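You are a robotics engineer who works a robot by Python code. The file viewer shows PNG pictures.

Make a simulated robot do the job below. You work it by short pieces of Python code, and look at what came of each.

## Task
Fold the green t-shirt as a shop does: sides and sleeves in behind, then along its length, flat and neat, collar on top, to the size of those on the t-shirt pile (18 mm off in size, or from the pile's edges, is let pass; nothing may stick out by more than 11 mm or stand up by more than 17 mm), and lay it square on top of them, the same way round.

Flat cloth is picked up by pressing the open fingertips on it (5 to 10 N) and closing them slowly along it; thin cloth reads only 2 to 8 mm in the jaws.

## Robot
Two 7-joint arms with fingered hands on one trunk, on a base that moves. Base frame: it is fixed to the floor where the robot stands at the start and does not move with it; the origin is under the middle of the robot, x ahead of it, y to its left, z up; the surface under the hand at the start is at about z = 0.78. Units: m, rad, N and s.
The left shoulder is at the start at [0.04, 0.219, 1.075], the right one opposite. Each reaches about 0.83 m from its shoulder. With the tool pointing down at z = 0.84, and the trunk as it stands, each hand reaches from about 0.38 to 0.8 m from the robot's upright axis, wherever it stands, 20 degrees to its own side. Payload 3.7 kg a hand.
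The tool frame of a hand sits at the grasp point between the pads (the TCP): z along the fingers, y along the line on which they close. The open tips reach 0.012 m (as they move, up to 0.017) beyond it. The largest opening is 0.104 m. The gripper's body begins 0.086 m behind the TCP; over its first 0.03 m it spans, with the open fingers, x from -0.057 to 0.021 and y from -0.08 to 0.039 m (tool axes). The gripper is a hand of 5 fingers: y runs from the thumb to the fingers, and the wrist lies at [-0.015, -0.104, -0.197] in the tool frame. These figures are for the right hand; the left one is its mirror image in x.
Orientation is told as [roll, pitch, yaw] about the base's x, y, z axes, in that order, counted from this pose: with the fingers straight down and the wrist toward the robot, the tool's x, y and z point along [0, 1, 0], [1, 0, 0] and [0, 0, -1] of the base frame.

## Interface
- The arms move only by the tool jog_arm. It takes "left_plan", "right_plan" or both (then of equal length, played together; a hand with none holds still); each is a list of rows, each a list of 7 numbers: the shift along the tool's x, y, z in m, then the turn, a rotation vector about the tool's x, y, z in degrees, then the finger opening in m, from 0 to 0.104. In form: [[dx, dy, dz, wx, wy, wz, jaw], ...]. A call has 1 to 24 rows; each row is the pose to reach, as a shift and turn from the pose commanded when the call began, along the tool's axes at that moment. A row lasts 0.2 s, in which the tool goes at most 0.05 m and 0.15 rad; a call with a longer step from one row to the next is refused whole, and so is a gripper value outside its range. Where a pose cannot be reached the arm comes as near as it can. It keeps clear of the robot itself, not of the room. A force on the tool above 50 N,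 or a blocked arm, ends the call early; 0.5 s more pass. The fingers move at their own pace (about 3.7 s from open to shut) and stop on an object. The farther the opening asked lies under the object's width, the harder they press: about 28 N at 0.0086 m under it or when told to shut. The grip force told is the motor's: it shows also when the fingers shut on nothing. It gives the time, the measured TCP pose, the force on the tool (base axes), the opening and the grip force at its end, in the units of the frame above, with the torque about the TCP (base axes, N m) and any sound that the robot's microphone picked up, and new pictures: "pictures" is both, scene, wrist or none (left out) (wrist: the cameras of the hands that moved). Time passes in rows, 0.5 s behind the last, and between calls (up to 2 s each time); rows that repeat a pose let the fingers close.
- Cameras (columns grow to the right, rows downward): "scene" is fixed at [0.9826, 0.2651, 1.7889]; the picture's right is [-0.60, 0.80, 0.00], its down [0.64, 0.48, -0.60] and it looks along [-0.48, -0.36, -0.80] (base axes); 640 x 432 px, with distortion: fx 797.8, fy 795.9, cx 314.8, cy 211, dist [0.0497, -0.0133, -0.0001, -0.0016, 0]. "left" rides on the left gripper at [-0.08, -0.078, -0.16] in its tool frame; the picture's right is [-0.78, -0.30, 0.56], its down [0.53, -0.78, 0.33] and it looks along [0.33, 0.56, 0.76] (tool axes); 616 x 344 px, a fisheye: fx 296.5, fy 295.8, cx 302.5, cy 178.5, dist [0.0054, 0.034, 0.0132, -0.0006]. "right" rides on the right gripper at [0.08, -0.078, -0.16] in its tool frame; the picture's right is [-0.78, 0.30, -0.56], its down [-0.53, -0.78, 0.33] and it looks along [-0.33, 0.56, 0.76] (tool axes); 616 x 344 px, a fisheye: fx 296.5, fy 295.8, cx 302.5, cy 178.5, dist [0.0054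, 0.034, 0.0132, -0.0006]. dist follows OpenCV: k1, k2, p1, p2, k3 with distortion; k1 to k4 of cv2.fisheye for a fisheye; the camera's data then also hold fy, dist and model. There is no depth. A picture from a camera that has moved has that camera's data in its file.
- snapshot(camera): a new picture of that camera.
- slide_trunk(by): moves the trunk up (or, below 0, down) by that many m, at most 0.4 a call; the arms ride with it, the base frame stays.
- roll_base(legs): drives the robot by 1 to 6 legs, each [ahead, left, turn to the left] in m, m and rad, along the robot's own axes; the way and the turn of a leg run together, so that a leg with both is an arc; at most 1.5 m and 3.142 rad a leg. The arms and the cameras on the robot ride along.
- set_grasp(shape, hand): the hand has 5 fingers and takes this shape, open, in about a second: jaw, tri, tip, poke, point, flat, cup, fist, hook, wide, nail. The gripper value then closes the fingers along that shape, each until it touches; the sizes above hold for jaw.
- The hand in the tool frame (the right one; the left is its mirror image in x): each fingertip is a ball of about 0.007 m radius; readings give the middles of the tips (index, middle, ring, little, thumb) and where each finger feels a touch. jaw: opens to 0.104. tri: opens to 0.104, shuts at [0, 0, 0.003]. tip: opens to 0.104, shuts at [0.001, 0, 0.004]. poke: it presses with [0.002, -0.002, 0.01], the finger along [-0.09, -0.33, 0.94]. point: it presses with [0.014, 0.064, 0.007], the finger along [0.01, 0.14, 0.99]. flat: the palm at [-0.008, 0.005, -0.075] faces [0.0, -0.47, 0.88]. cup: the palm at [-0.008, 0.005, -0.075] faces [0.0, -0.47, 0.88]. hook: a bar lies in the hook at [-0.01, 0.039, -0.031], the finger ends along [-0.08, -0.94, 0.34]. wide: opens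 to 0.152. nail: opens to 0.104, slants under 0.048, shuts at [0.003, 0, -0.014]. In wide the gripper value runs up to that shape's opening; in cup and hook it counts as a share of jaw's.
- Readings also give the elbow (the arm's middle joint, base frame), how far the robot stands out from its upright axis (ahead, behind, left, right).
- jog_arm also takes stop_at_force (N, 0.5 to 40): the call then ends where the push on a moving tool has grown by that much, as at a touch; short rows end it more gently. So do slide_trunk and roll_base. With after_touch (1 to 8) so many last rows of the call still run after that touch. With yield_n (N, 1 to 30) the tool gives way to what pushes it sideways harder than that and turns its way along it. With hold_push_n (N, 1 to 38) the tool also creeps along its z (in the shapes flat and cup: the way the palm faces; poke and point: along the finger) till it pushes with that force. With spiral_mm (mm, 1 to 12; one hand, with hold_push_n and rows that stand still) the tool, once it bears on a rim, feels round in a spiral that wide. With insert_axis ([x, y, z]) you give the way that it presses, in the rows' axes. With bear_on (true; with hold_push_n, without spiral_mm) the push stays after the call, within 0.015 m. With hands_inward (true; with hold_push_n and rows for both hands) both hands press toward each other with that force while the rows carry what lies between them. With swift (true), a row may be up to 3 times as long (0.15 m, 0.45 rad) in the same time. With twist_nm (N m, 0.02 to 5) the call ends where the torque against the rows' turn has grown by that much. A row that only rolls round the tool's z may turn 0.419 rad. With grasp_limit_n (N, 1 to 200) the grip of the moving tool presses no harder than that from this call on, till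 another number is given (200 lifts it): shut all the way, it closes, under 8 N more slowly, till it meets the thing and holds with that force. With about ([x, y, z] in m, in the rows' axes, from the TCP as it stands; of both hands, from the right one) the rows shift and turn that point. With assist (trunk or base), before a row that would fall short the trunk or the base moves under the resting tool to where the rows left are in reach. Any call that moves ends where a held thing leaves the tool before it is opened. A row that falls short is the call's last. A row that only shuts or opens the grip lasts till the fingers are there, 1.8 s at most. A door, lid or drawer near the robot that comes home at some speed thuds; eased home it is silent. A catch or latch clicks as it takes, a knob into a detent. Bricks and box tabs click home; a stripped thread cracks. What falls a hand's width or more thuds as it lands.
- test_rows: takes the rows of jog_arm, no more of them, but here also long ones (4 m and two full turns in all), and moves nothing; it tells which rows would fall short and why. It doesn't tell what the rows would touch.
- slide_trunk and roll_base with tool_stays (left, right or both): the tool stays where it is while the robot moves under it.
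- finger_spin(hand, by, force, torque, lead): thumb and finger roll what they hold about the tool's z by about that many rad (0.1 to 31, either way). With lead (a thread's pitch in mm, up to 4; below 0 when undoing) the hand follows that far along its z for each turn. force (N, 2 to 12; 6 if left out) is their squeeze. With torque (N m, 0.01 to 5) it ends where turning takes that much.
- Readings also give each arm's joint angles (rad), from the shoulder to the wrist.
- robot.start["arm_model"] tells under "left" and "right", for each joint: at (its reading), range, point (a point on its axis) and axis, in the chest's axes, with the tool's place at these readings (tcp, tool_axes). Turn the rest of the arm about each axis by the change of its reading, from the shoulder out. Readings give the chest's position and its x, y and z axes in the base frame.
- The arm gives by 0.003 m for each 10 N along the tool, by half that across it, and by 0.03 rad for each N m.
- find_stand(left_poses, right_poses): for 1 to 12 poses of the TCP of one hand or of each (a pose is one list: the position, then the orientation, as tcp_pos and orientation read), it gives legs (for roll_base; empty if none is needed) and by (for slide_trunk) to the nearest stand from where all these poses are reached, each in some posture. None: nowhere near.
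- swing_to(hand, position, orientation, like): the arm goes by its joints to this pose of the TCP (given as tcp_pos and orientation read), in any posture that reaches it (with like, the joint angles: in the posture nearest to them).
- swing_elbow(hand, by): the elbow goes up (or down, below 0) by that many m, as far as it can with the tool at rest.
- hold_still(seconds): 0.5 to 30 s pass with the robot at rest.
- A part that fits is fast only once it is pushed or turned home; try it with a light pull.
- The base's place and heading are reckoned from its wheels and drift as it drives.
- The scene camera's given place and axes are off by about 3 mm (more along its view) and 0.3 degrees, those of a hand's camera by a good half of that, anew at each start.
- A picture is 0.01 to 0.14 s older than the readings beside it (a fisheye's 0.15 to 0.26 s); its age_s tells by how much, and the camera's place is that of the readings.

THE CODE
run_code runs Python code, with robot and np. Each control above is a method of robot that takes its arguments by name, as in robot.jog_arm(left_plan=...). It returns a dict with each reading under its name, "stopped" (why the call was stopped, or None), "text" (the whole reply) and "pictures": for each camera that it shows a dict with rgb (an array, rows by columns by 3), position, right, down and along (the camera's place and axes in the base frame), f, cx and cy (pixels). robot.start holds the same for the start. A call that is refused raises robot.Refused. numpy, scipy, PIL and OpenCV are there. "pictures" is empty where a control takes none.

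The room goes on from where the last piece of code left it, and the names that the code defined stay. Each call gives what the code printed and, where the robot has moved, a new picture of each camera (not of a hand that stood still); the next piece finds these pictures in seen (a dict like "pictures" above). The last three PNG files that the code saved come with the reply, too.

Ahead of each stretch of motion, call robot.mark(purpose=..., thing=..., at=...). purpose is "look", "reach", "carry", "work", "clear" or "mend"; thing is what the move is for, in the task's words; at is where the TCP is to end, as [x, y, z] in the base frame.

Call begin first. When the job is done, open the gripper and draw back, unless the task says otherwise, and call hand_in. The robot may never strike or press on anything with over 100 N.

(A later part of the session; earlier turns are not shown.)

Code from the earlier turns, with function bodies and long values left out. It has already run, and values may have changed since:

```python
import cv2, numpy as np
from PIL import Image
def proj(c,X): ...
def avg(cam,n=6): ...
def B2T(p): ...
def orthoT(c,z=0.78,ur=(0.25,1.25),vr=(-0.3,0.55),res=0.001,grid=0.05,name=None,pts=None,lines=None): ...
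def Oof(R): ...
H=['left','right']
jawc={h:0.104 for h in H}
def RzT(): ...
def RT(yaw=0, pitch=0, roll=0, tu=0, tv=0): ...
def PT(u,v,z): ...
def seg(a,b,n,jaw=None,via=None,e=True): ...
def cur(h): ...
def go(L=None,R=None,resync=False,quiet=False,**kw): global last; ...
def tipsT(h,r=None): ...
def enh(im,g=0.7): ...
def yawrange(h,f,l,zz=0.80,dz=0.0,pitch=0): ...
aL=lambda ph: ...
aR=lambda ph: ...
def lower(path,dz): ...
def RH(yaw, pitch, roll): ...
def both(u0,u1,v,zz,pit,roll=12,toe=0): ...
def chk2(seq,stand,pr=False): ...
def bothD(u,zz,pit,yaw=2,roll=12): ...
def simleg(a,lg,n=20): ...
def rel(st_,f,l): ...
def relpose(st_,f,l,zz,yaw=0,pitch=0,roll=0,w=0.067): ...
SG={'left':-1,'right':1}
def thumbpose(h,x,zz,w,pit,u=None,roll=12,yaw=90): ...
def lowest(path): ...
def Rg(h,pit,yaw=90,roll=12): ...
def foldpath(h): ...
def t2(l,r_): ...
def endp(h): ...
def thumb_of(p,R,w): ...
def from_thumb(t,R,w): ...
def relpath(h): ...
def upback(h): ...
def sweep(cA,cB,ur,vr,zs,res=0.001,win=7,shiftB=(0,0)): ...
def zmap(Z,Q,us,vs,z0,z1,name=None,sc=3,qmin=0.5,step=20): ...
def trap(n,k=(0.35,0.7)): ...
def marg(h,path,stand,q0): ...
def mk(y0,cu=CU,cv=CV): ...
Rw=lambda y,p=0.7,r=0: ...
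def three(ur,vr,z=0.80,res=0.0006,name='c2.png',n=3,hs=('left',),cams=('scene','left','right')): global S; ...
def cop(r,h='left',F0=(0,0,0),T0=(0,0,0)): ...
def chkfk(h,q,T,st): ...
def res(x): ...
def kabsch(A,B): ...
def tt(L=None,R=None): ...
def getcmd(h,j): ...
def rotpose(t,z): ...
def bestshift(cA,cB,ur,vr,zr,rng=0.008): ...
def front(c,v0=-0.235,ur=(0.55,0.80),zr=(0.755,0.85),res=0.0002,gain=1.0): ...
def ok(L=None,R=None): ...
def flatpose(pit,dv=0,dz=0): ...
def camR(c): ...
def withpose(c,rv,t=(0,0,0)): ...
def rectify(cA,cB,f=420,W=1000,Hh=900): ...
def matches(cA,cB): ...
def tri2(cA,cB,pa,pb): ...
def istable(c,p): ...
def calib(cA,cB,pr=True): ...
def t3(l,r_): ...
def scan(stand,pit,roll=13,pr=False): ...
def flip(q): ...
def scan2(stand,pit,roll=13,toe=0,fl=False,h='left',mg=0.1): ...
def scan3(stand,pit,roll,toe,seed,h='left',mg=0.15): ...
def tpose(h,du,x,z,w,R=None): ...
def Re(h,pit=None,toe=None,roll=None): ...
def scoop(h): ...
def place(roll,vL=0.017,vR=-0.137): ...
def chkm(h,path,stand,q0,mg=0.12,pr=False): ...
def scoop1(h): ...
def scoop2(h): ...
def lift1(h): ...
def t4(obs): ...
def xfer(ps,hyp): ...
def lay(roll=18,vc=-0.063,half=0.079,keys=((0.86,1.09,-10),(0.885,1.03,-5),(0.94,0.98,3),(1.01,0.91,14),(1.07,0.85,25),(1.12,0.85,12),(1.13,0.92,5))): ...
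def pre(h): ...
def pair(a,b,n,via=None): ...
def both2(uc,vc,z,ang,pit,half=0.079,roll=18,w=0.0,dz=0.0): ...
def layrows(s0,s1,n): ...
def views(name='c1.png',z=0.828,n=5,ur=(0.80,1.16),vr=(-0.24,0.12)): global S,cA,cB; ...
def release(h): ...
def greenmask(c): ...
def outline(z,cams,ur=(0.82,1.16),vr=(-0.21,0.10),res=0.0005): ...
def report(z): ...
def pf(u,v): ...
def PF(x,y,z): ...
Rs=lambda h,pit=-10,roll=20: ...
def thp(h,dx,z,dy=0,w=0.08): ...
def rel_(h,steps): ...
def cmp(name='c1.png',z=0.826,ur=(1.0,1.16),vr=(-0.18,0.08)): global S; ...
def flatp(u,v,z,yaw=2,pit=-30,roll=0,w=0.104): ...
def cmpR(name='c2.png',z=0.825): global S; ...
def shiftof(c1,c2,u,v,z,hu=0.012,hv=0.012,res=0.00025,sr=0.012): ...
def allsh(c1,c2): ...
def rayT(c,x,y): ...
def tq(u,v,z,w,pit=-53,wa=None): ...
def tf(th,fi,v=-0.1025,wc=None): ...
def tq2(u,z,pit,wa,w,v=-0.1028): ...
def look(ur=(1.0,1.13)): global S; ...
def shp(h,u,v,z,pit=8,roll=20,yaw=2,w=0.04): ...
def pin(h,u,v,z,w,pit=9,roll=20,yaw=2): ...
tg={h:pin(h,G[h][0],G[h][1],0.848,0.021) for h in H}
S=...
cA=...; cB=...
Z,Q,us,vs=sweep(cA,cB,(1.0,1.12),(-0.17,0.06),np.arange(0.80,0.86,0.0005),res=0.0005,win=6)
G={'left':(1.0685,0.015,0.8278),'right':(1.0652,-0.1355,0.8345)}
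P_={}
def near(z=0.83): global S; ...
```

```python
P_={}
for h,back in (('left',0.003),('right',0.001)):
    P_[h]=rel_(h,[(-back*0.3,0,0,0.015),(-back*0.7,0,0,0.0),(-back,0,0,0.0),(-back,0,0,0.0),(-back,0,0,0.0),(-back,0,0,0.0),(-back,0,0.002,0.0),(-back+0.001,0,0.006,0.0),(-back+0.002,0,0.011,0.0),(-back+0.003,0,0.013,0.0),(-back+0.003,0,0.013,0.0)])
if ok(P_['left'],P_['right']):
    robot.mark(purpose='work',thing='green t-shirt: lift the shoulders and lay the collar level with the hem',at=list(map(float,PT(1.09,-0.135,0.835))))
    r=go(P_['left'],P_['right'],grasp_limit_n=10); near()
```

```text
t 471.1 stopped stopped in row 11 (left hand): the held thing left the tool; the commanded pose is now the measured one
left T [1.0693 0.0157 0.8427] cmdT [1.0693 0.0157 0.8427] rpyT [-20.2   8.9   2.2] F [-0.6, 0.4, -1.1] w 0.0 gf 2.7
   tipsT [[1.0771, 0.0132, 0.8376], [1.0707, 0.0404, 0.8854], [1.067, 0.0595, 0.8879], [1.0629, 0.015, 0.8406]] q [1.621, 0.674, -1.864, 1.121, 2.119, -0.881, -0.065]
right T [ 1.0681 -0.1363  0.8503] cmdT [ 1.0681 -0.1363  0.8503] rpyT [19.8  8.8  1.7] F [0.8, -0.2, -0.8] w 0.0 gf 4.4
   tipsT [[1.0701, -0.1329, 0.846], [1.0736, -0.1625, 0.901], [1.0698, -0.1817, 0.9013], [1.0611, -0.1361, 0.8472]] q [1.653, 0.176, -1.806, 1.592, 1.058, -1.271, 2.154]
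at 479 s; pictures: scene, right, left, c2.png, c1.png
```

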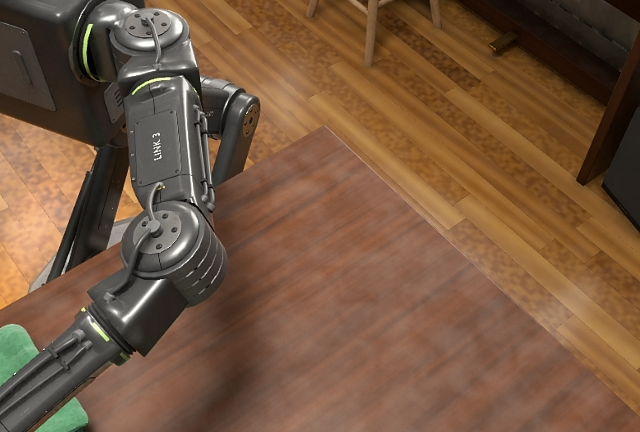

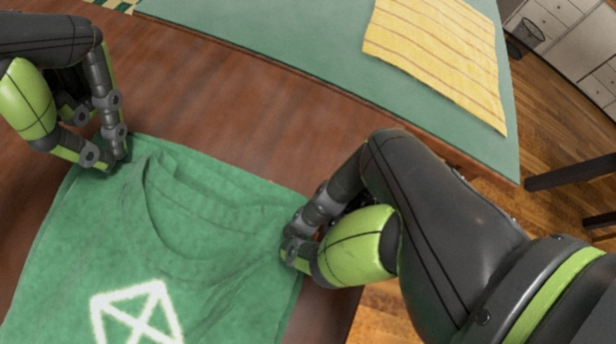

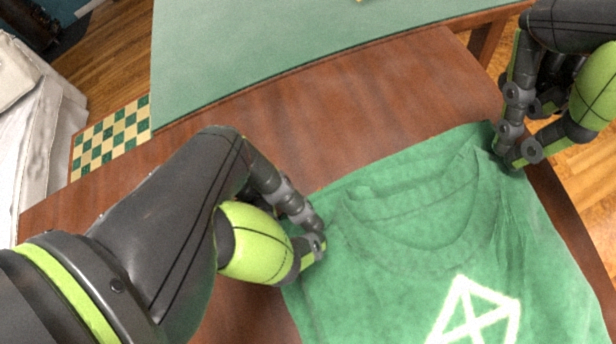

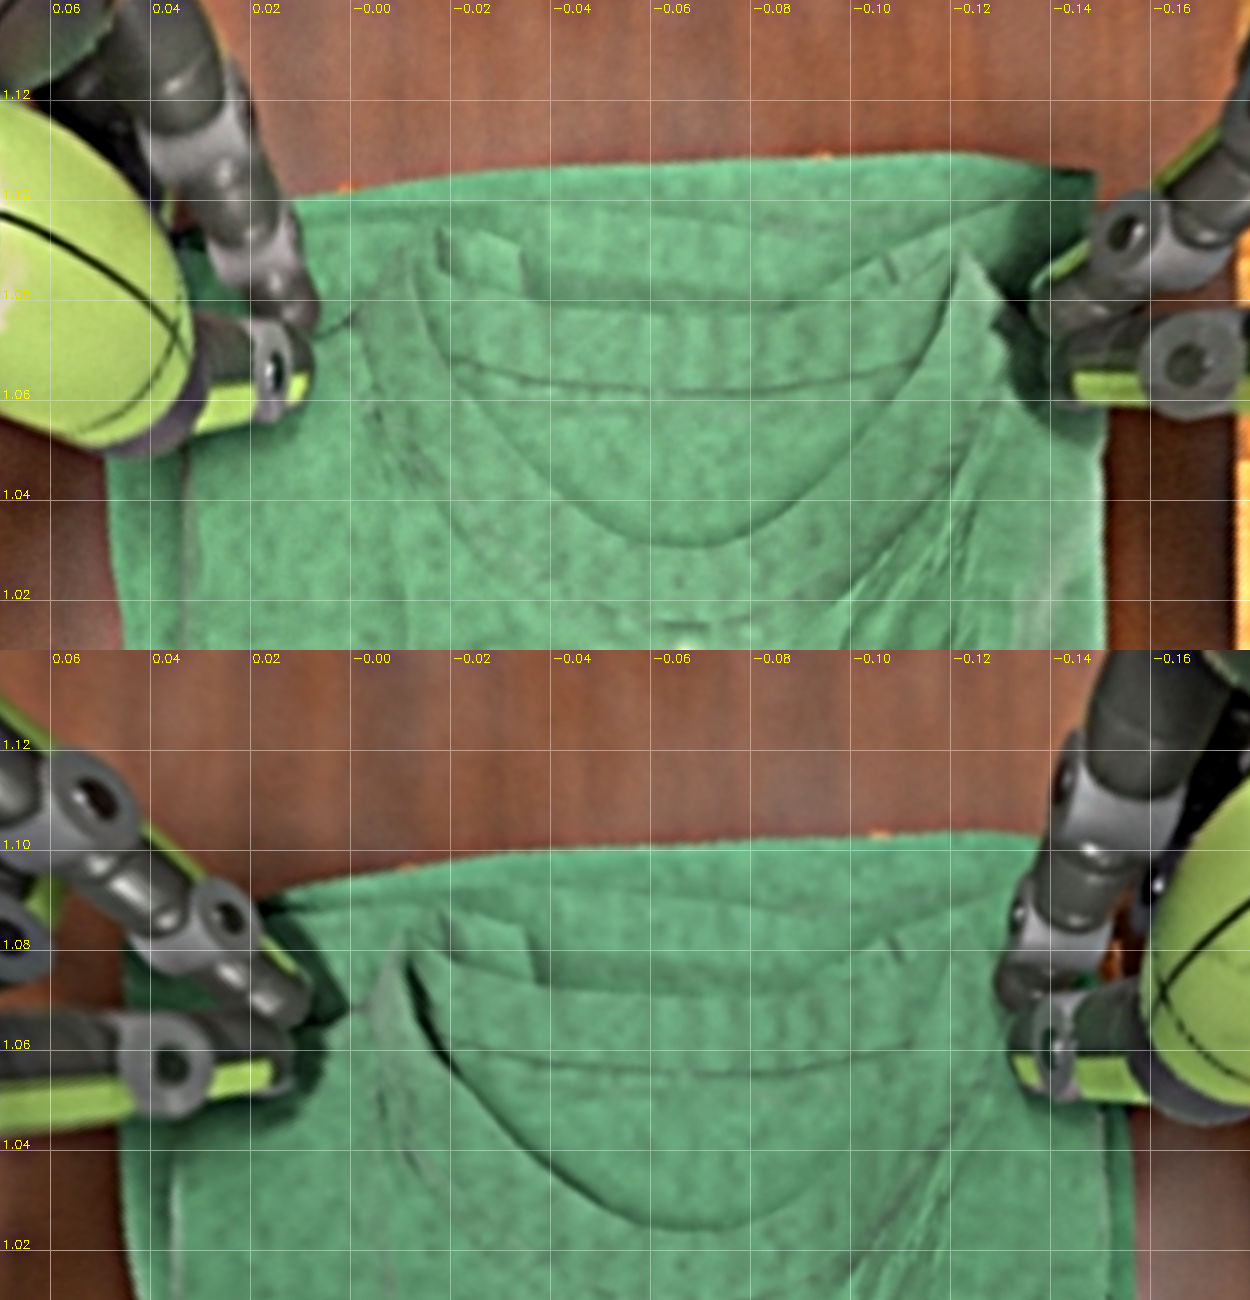

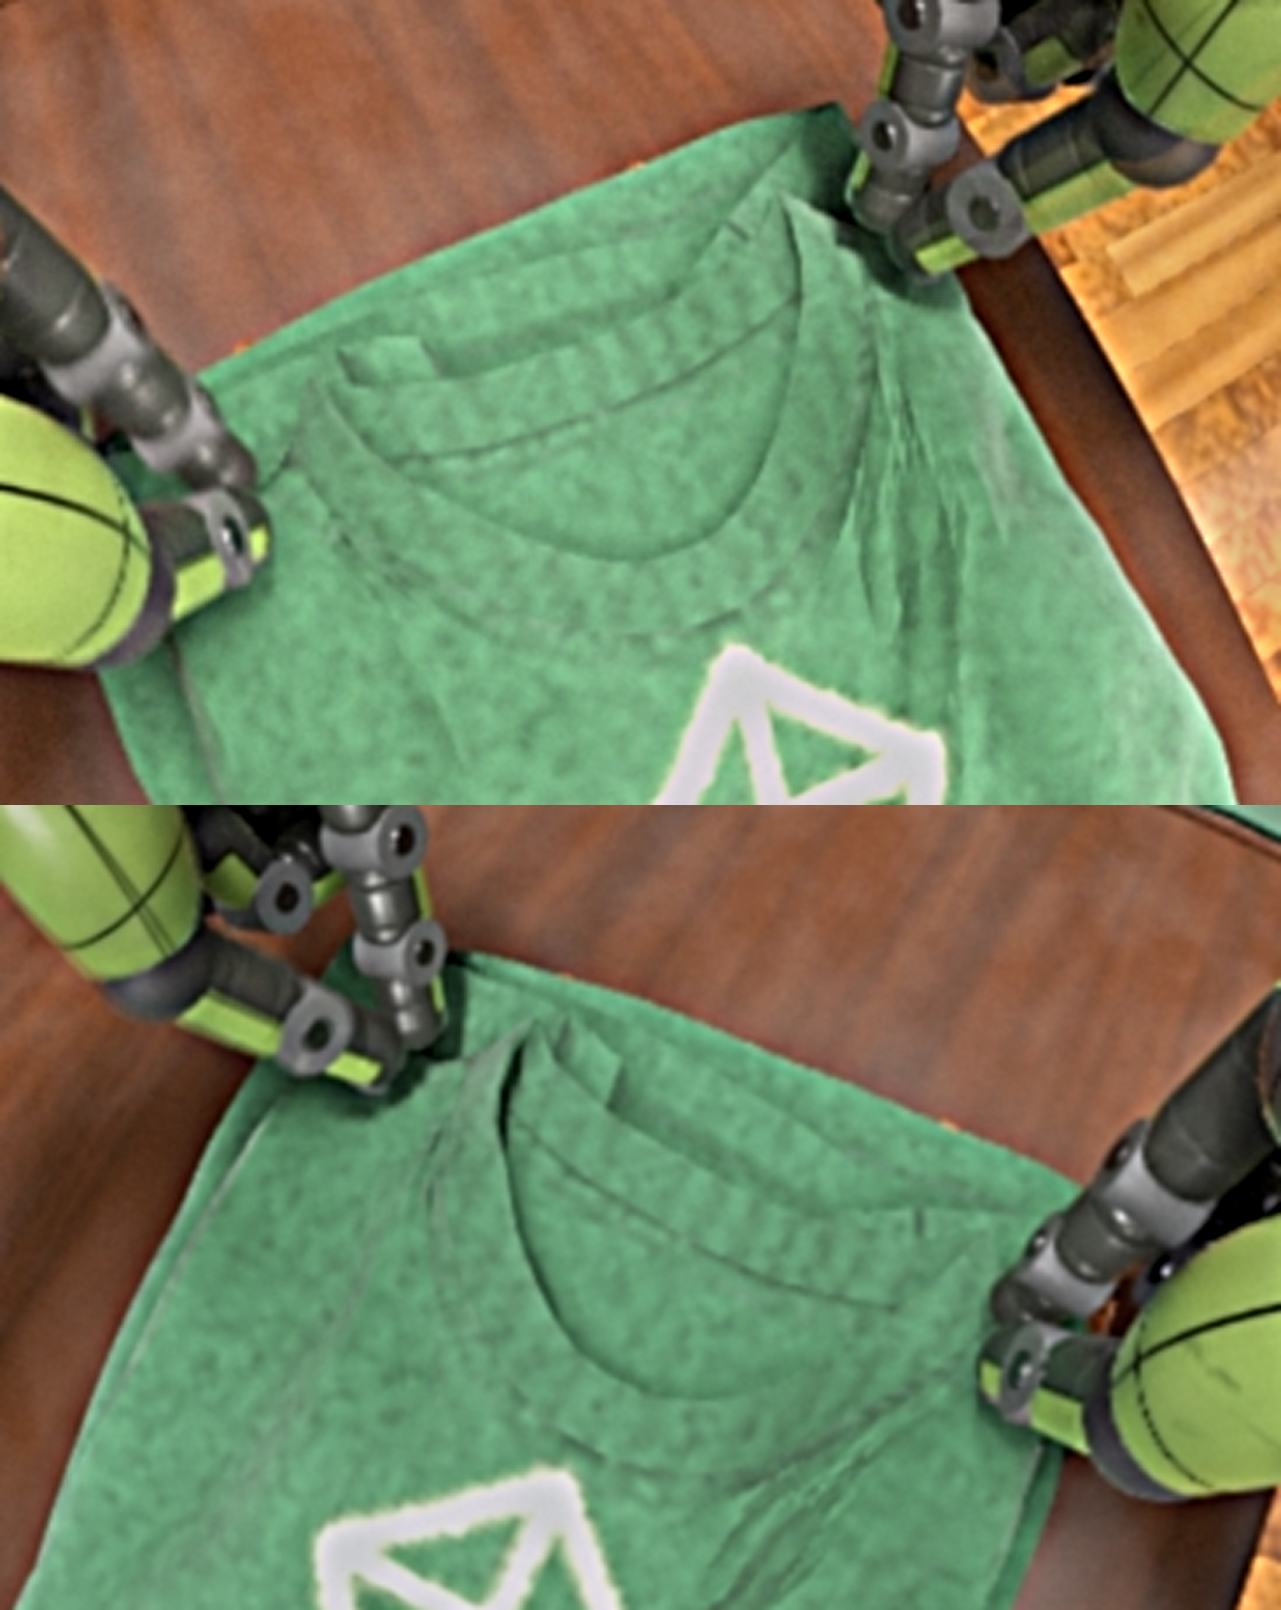

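```python
def ti(h,th,ix,v,wc=None,roll=20):
    d=np.array(ix)-np.array(th); pit=-np.degrees(np.arctan2(d[1],d[0])); w=np.hypot(*d)-0.0145; m=(np.array(ix)+np.array(th))/2
    return pin(h,m[0],v,m[1],max(w,0) if wc is None else wc,pit=pit,roll=roll)
ST={'left':((1.030,0.8335),(1.0815,0.8225),0.013),'right':((1.030,0.8385),(1.0825,0.826),-0.1355)}
P_={}
for h in H:
    a=cur(h); b=ti(h,*ST[h]); hi=(b[0]+np.array([0,0,0.021]),b[1],b[2]); print(h,np.round(B2T(b[0]),4),b[2])
    P_[h]=seg(a,hi,6,via=a[0]+np.array([0,0,0.008]))+seg(hi,b,5)+[b]
if ok(P_['left'],P_['right']):
    robot.mark(purpose='mend',thing='green t-shirt: grip the shoulders anew',at=list(map(float,b[0])))
    r=go(P_['left'],P_['right']); near()
```

```text
left [1.0563 0.014  0.8308] 0.03816165587977639
right [ 1.0569 -0.1365  0.835 ] 0.03946758286230727
t 484.1 stopped None
left T [1.0564 0.0139 0.8309] cmdT [1.0563 0.014  0.8308] rpyT [-20.   11.9   1.8] F [-0.4, 0.4, 0.0] w 0.035 gf 0.0
   tipsT [[1.0809, 0.0136, 0.8217], [1.0603, 0.0378, 0.8729], [1.0574, 0.0569, 0.8758], [1.0288, 0.0116, 0.8323]] q [1.609, 0.677, -1.868, 1.133, 2.098, -0.915, -0.045]
right T [ 1.0562 -0.1367  0.8353] cmdT [ 1.0569 -0.1365  0.835 ] rpyT [19.9 13.5  2.1] F [0.7, 0.0, -0.6] w 0.0413 gf 0.0
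   tipsT [[1.0819, -0.1344, 0.8248], [1.0633, -0.1596, 0.8762], [1.0614, -0.1793, 0.8789], [1.0282, -0.1371, 0.8391]] q [1.607, 0.185, -1.782, 1.58, 1.094, -1.246, 2.129]
at 484 s; pictures: scene, right, left, c2.png, c1.png
```

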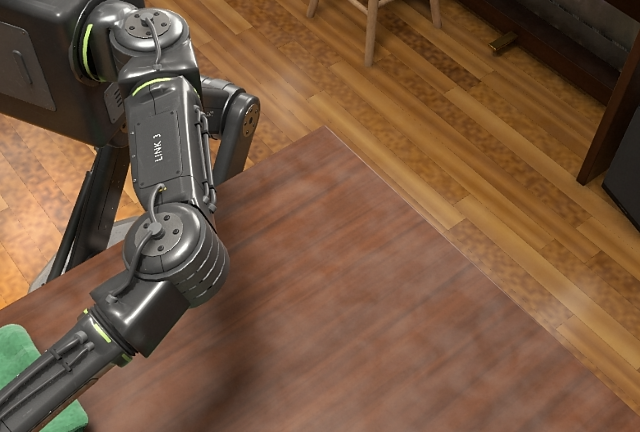

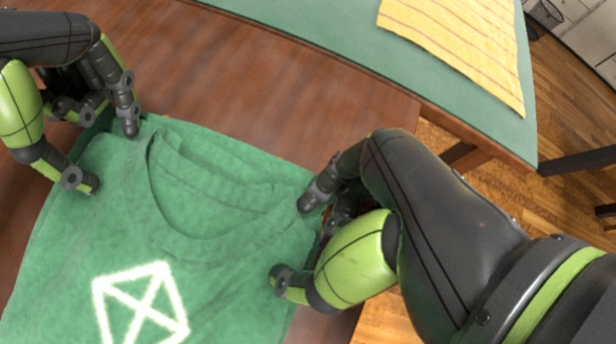

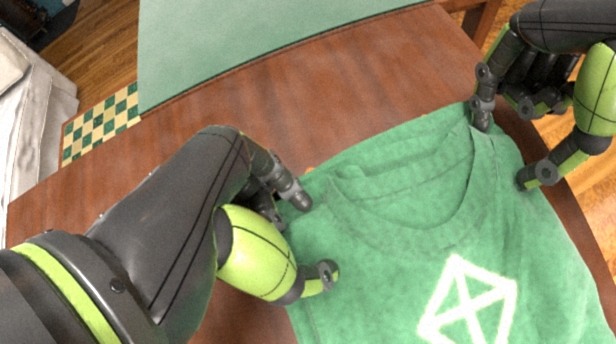

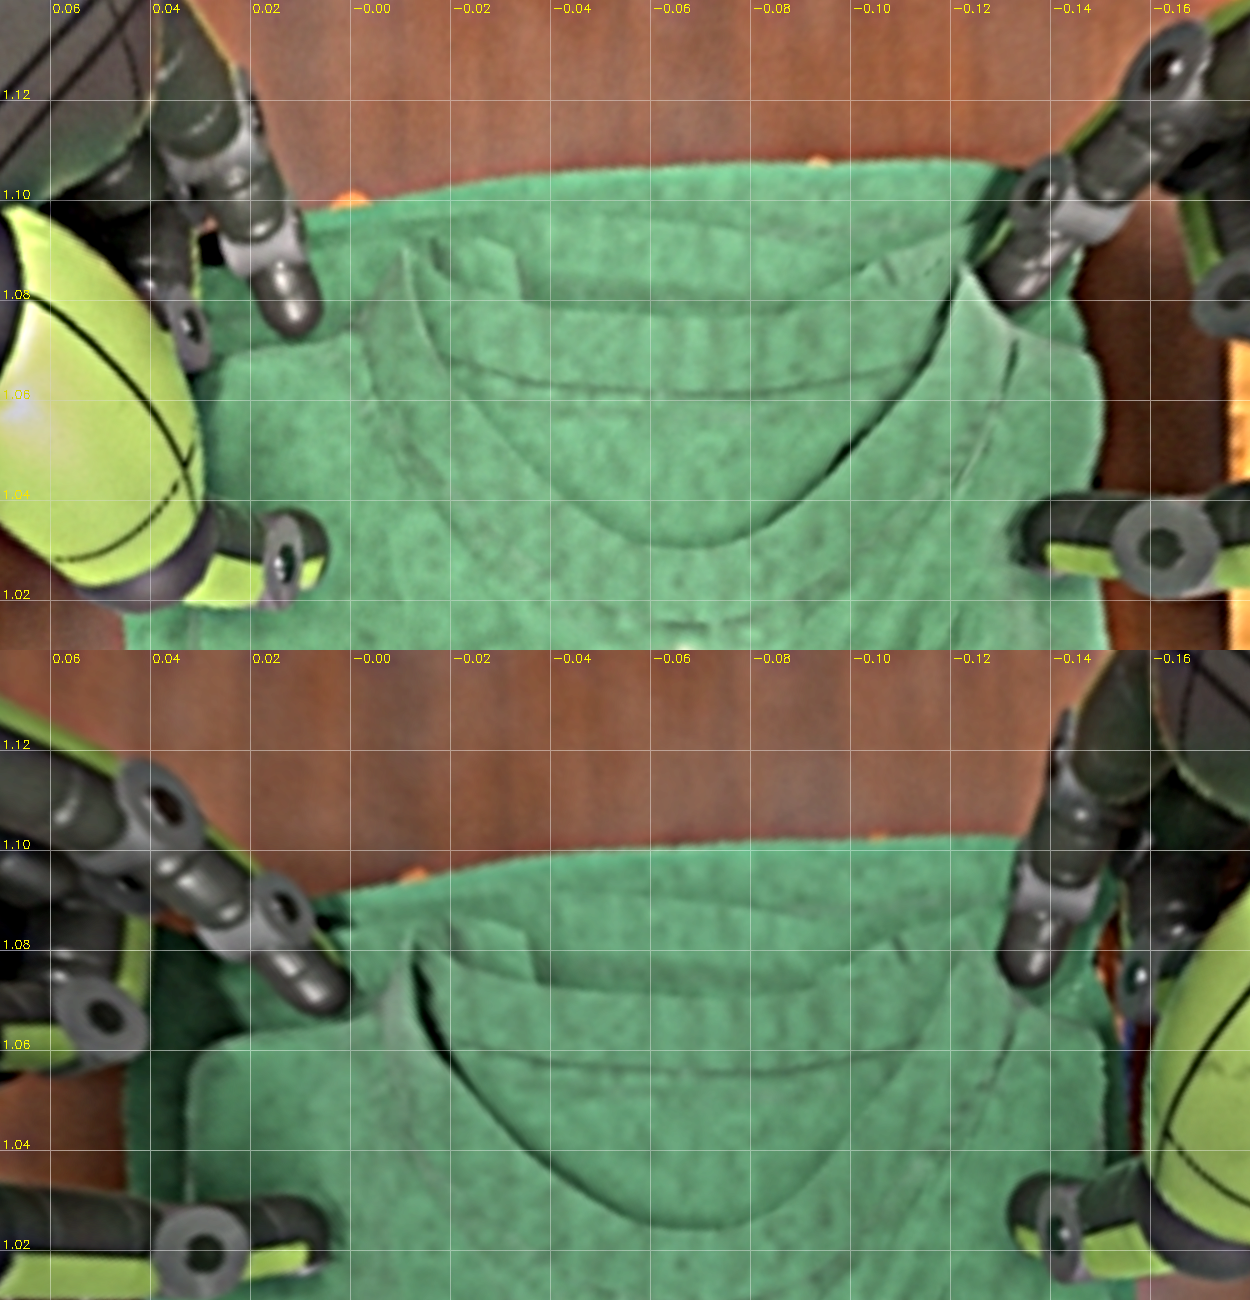

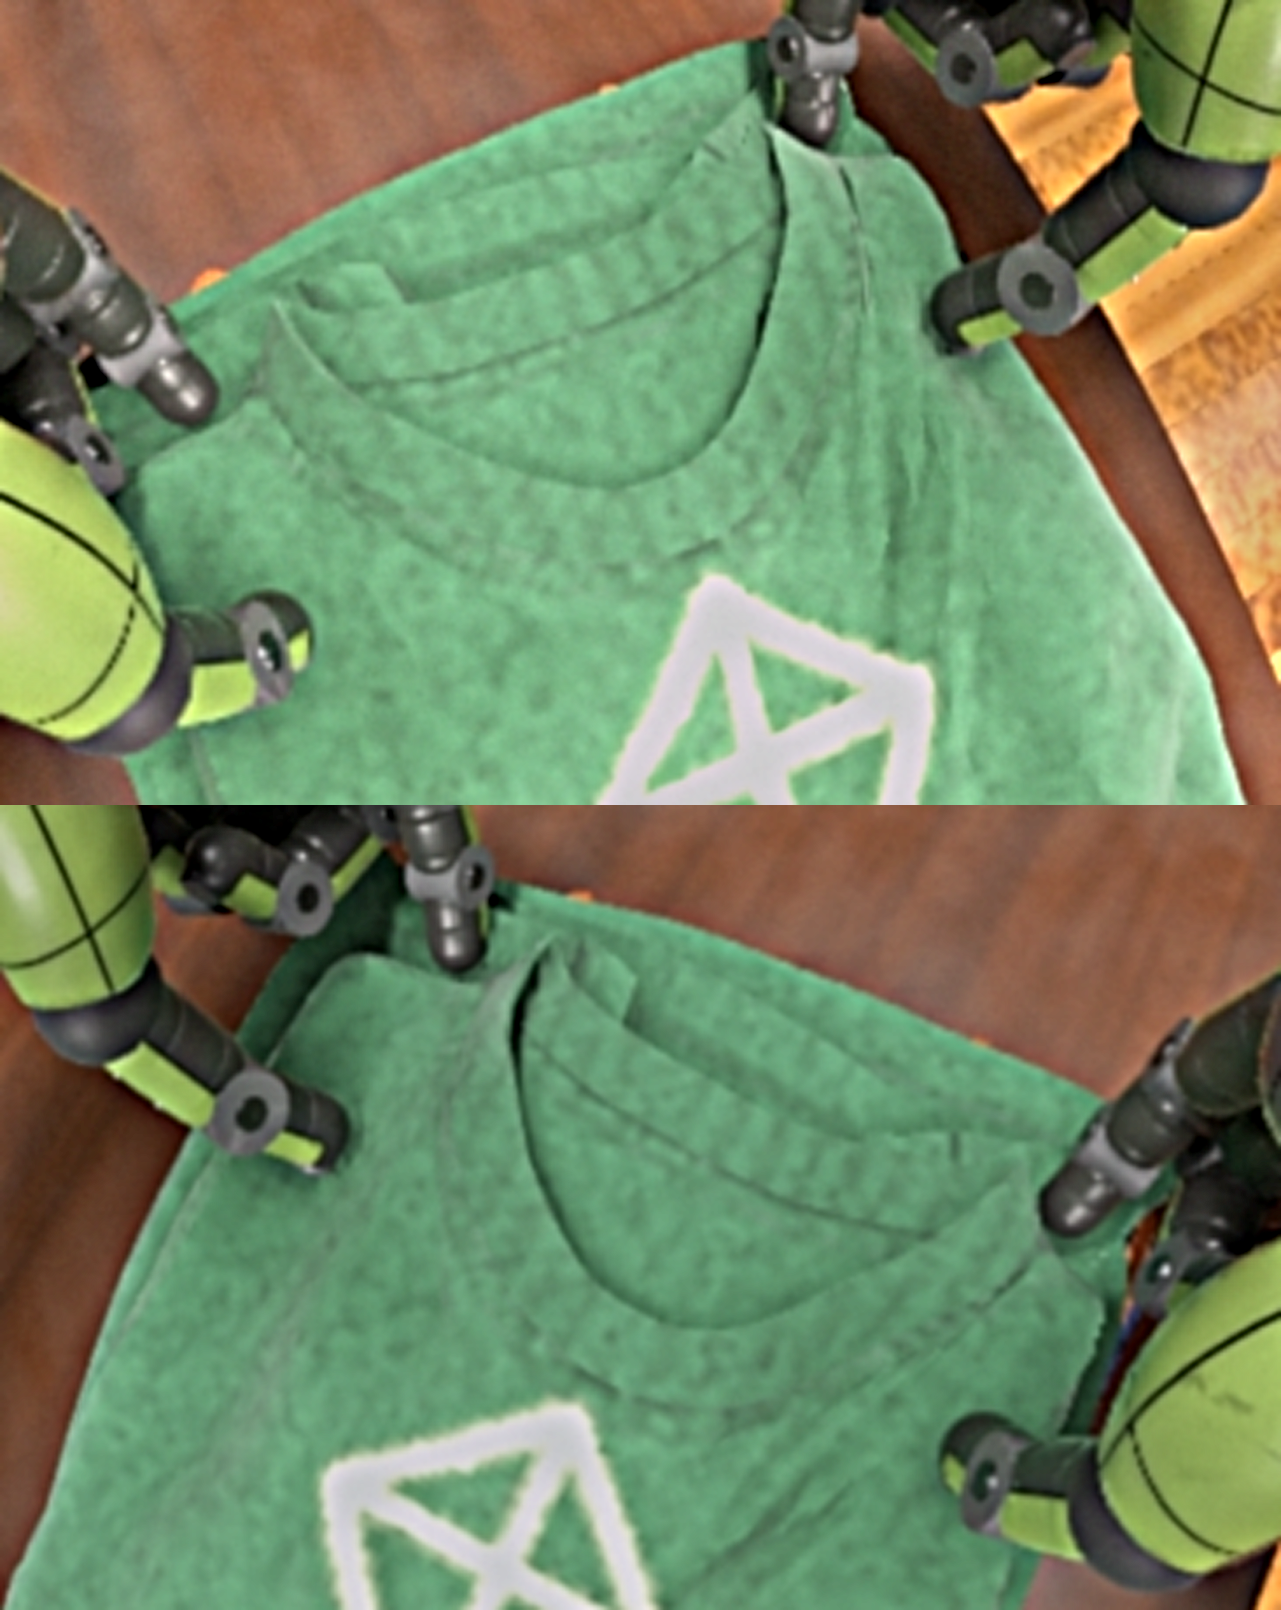

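```python
P_={}
for h,dzs in (('left',(-0.0015,-0.002,-0.001,0.0005,0.0015)),('right',(-0.0005,-0.0005,0.0,0.001,0.002))):
    th,ix,v=ST[h]; P_[h]=[]
    for d,dz_ in zip((0.003,0.007,0.011,0.015,0.018),dzs):
        P_[h].append(ti(h,(th[0],th[1]-0.002*d/0.018),(ix[0]-d,ix[1]+dz_),v))
    P_[h]+=[P_[h][-1]]
    print([round(x[2],4) for x in P_[h]],np.round(np.degrees(Oof(RzT().T@P_[h][-1][1])),1))
if ok(P_['left'],P_['right']):
    r=go(P_['left'],P_['right']); near()
```

```text
[0.0355, 0.0316, 0.0274, 0.0231, 0.0198, 0.0198] [-20.   12.6   2. ]
[0.0366, 0.0326, 0.0285, 0.0243, 0.021, 0.021] [20.  13.8  2. ]
t 486.0 stopped None
left T [1.0472 0.014  0.8306] cmdT [1.0473 0.014  0.8305] rpyT [-20.   12.7   1.9] F [-0.6, 0.4, -0.3] w 0.015 gf 2.3
   tipsT [[1.0589, 0.0114, 0.8257], [1.0553, 0.0413, 0.8815], [1.0509, 0.0593, 0.8822], [1.0381, 0.0121, 0.8308]] q [1.616, 0.702, -1.873, 1.169, 2.082, -0.92, -0.024]
right T [ 1.0475 -0.1365  0.8351] cmdT [ 1.048  -0.1365  0.835 ] rpyT [20.  14.1  2.1] F [0.9, 0.1, -0.6] w 0.015 gf 1.8
   tipsT [[1.0571, -0.1339, 0.8293], [1.0578, -0.1627, 0.8843], [1.0551, -0.1815, 0.8847], [1.0355, -0.1354, 0.837]] q [1.604, 0.182, -1.775, 1.595, 1.098, -1.257, 2.147]
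at 486 s; pictures: scene, right, left, c2.png, c1.png
```

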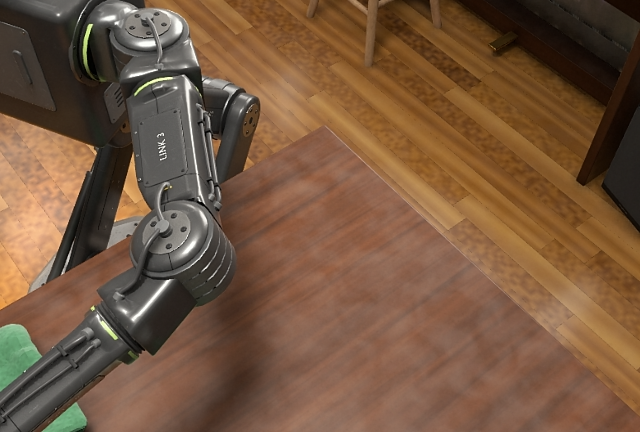

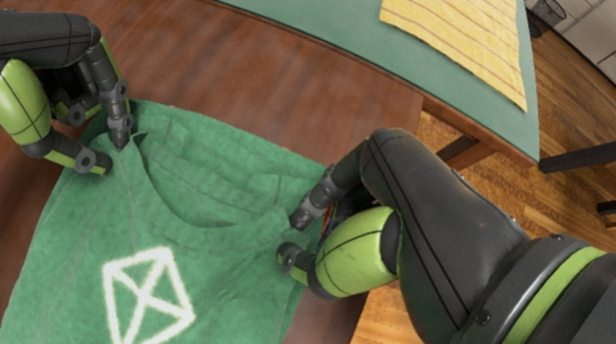

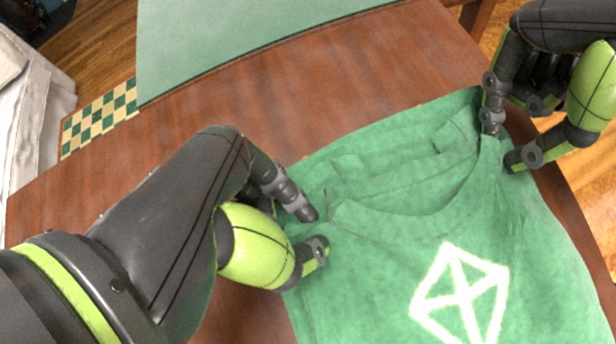

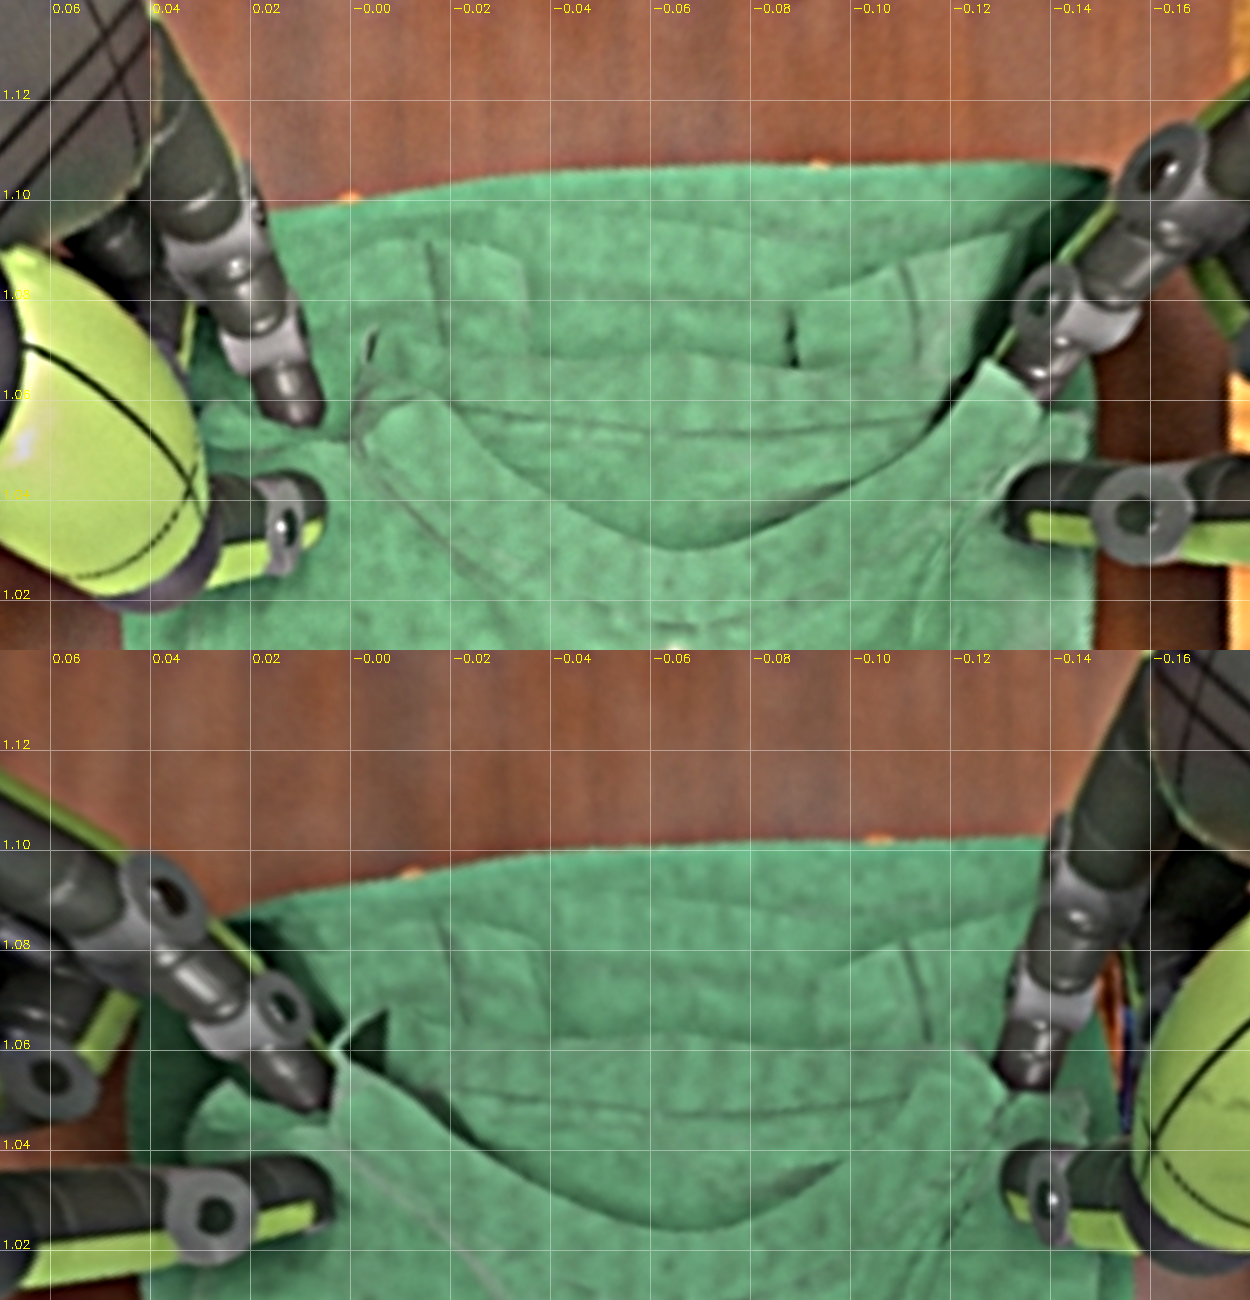

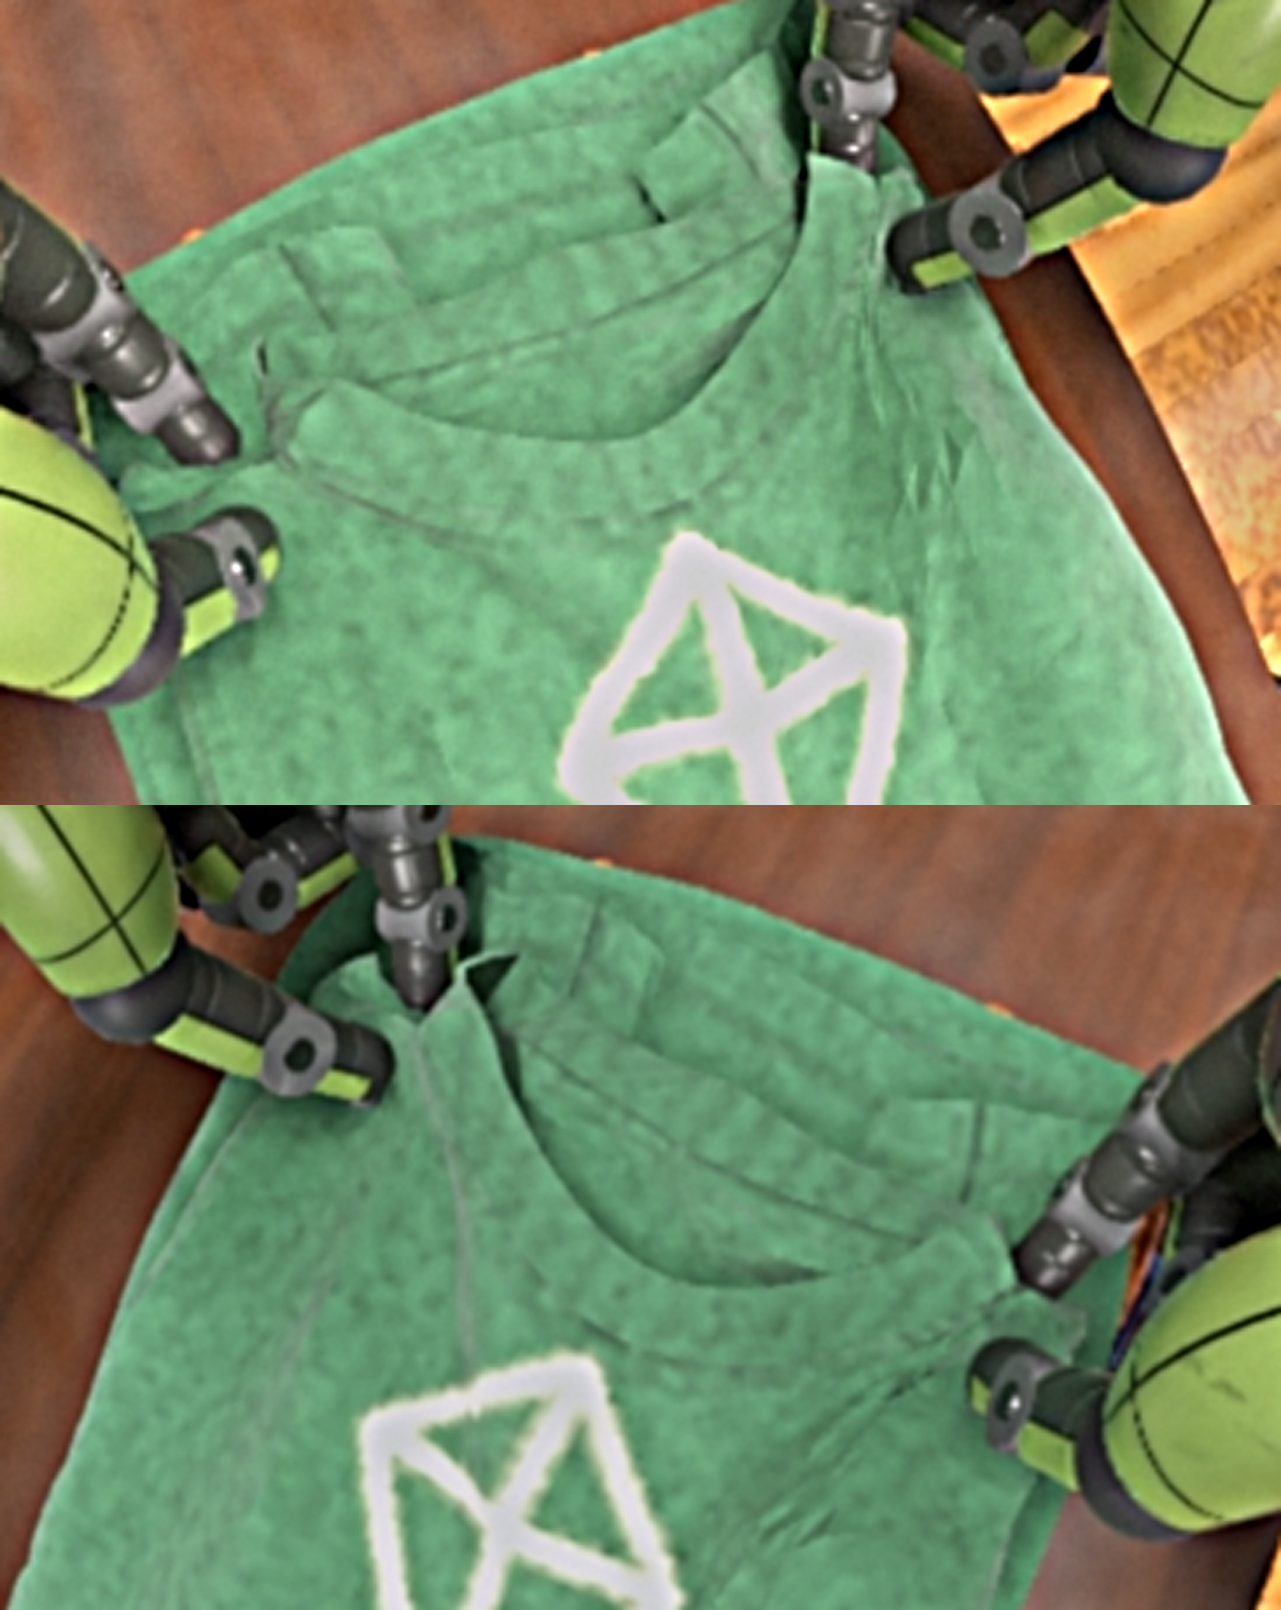

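```python
P_={}
for h in H:
    P_[h]=rel_(h,[(0.001,0,0,0.0),(0.002,0,0,0.0),(0.002,0,0,0.0),(0.002,0,0,0.0),(0.003,0,0.002,0.0),(0.005,0,0.006,0.0),(0.009,0,0.011,0.0),(0.013,0,0.015,0.0),(0.016,0,0.017,0.0),(0.016,0,0.017,0.0)])
if ok(P_['left'],P_['right']):
    robot.mark(purpose='work',thing='green t-shirt: lift the shoulders and lay the collar level with the hem',at=list(map(float,PT(1.09,-0.135,0.835))))
    r=go(P_['left'],P_['right'],grasp_limit_n=8); near()
```

```text
t 488.6 stopped None
left T [1.0632 0.0143 0.8474] cmdT [1.0633 0.0147 0.8475] rpyT [-20.   12.7   1.8] F [-0.9, 0.3, -0.7] w 0.0109 gf 8.1
   tipsT [[1.0726, 0.0116, 0.8429], [1.0716, 0.0424, 0.8987], [1.0695, 0.0609, 0.8988], [1.0556, 0.0117, 0.8473]] q [1.642, 0.649, -1.874, 1.091, 2.121, -0.96, -0.044]
right T [ 1.0633 -0.1363  0.8525] cmdT [ 1.0639 -0.1359  0.852 ] rpyT [19.8 13.8  2. ] F [0.7, 0.2, -0.7] w 0.0129 gf 8.0
   tipsT [[1.0706, -0.135, 0.8487], [1.0746, -0.1636, 0.905], [1.0727, -0.1815, 0.9048], [1.054, -0.1356, 0.8552]] q [1.644, 0.192, -1.772, 1.562, 1.145, -1.25, 2.093]
at 489 s; pictures: scene, right, left, c2.png, c1.png
```

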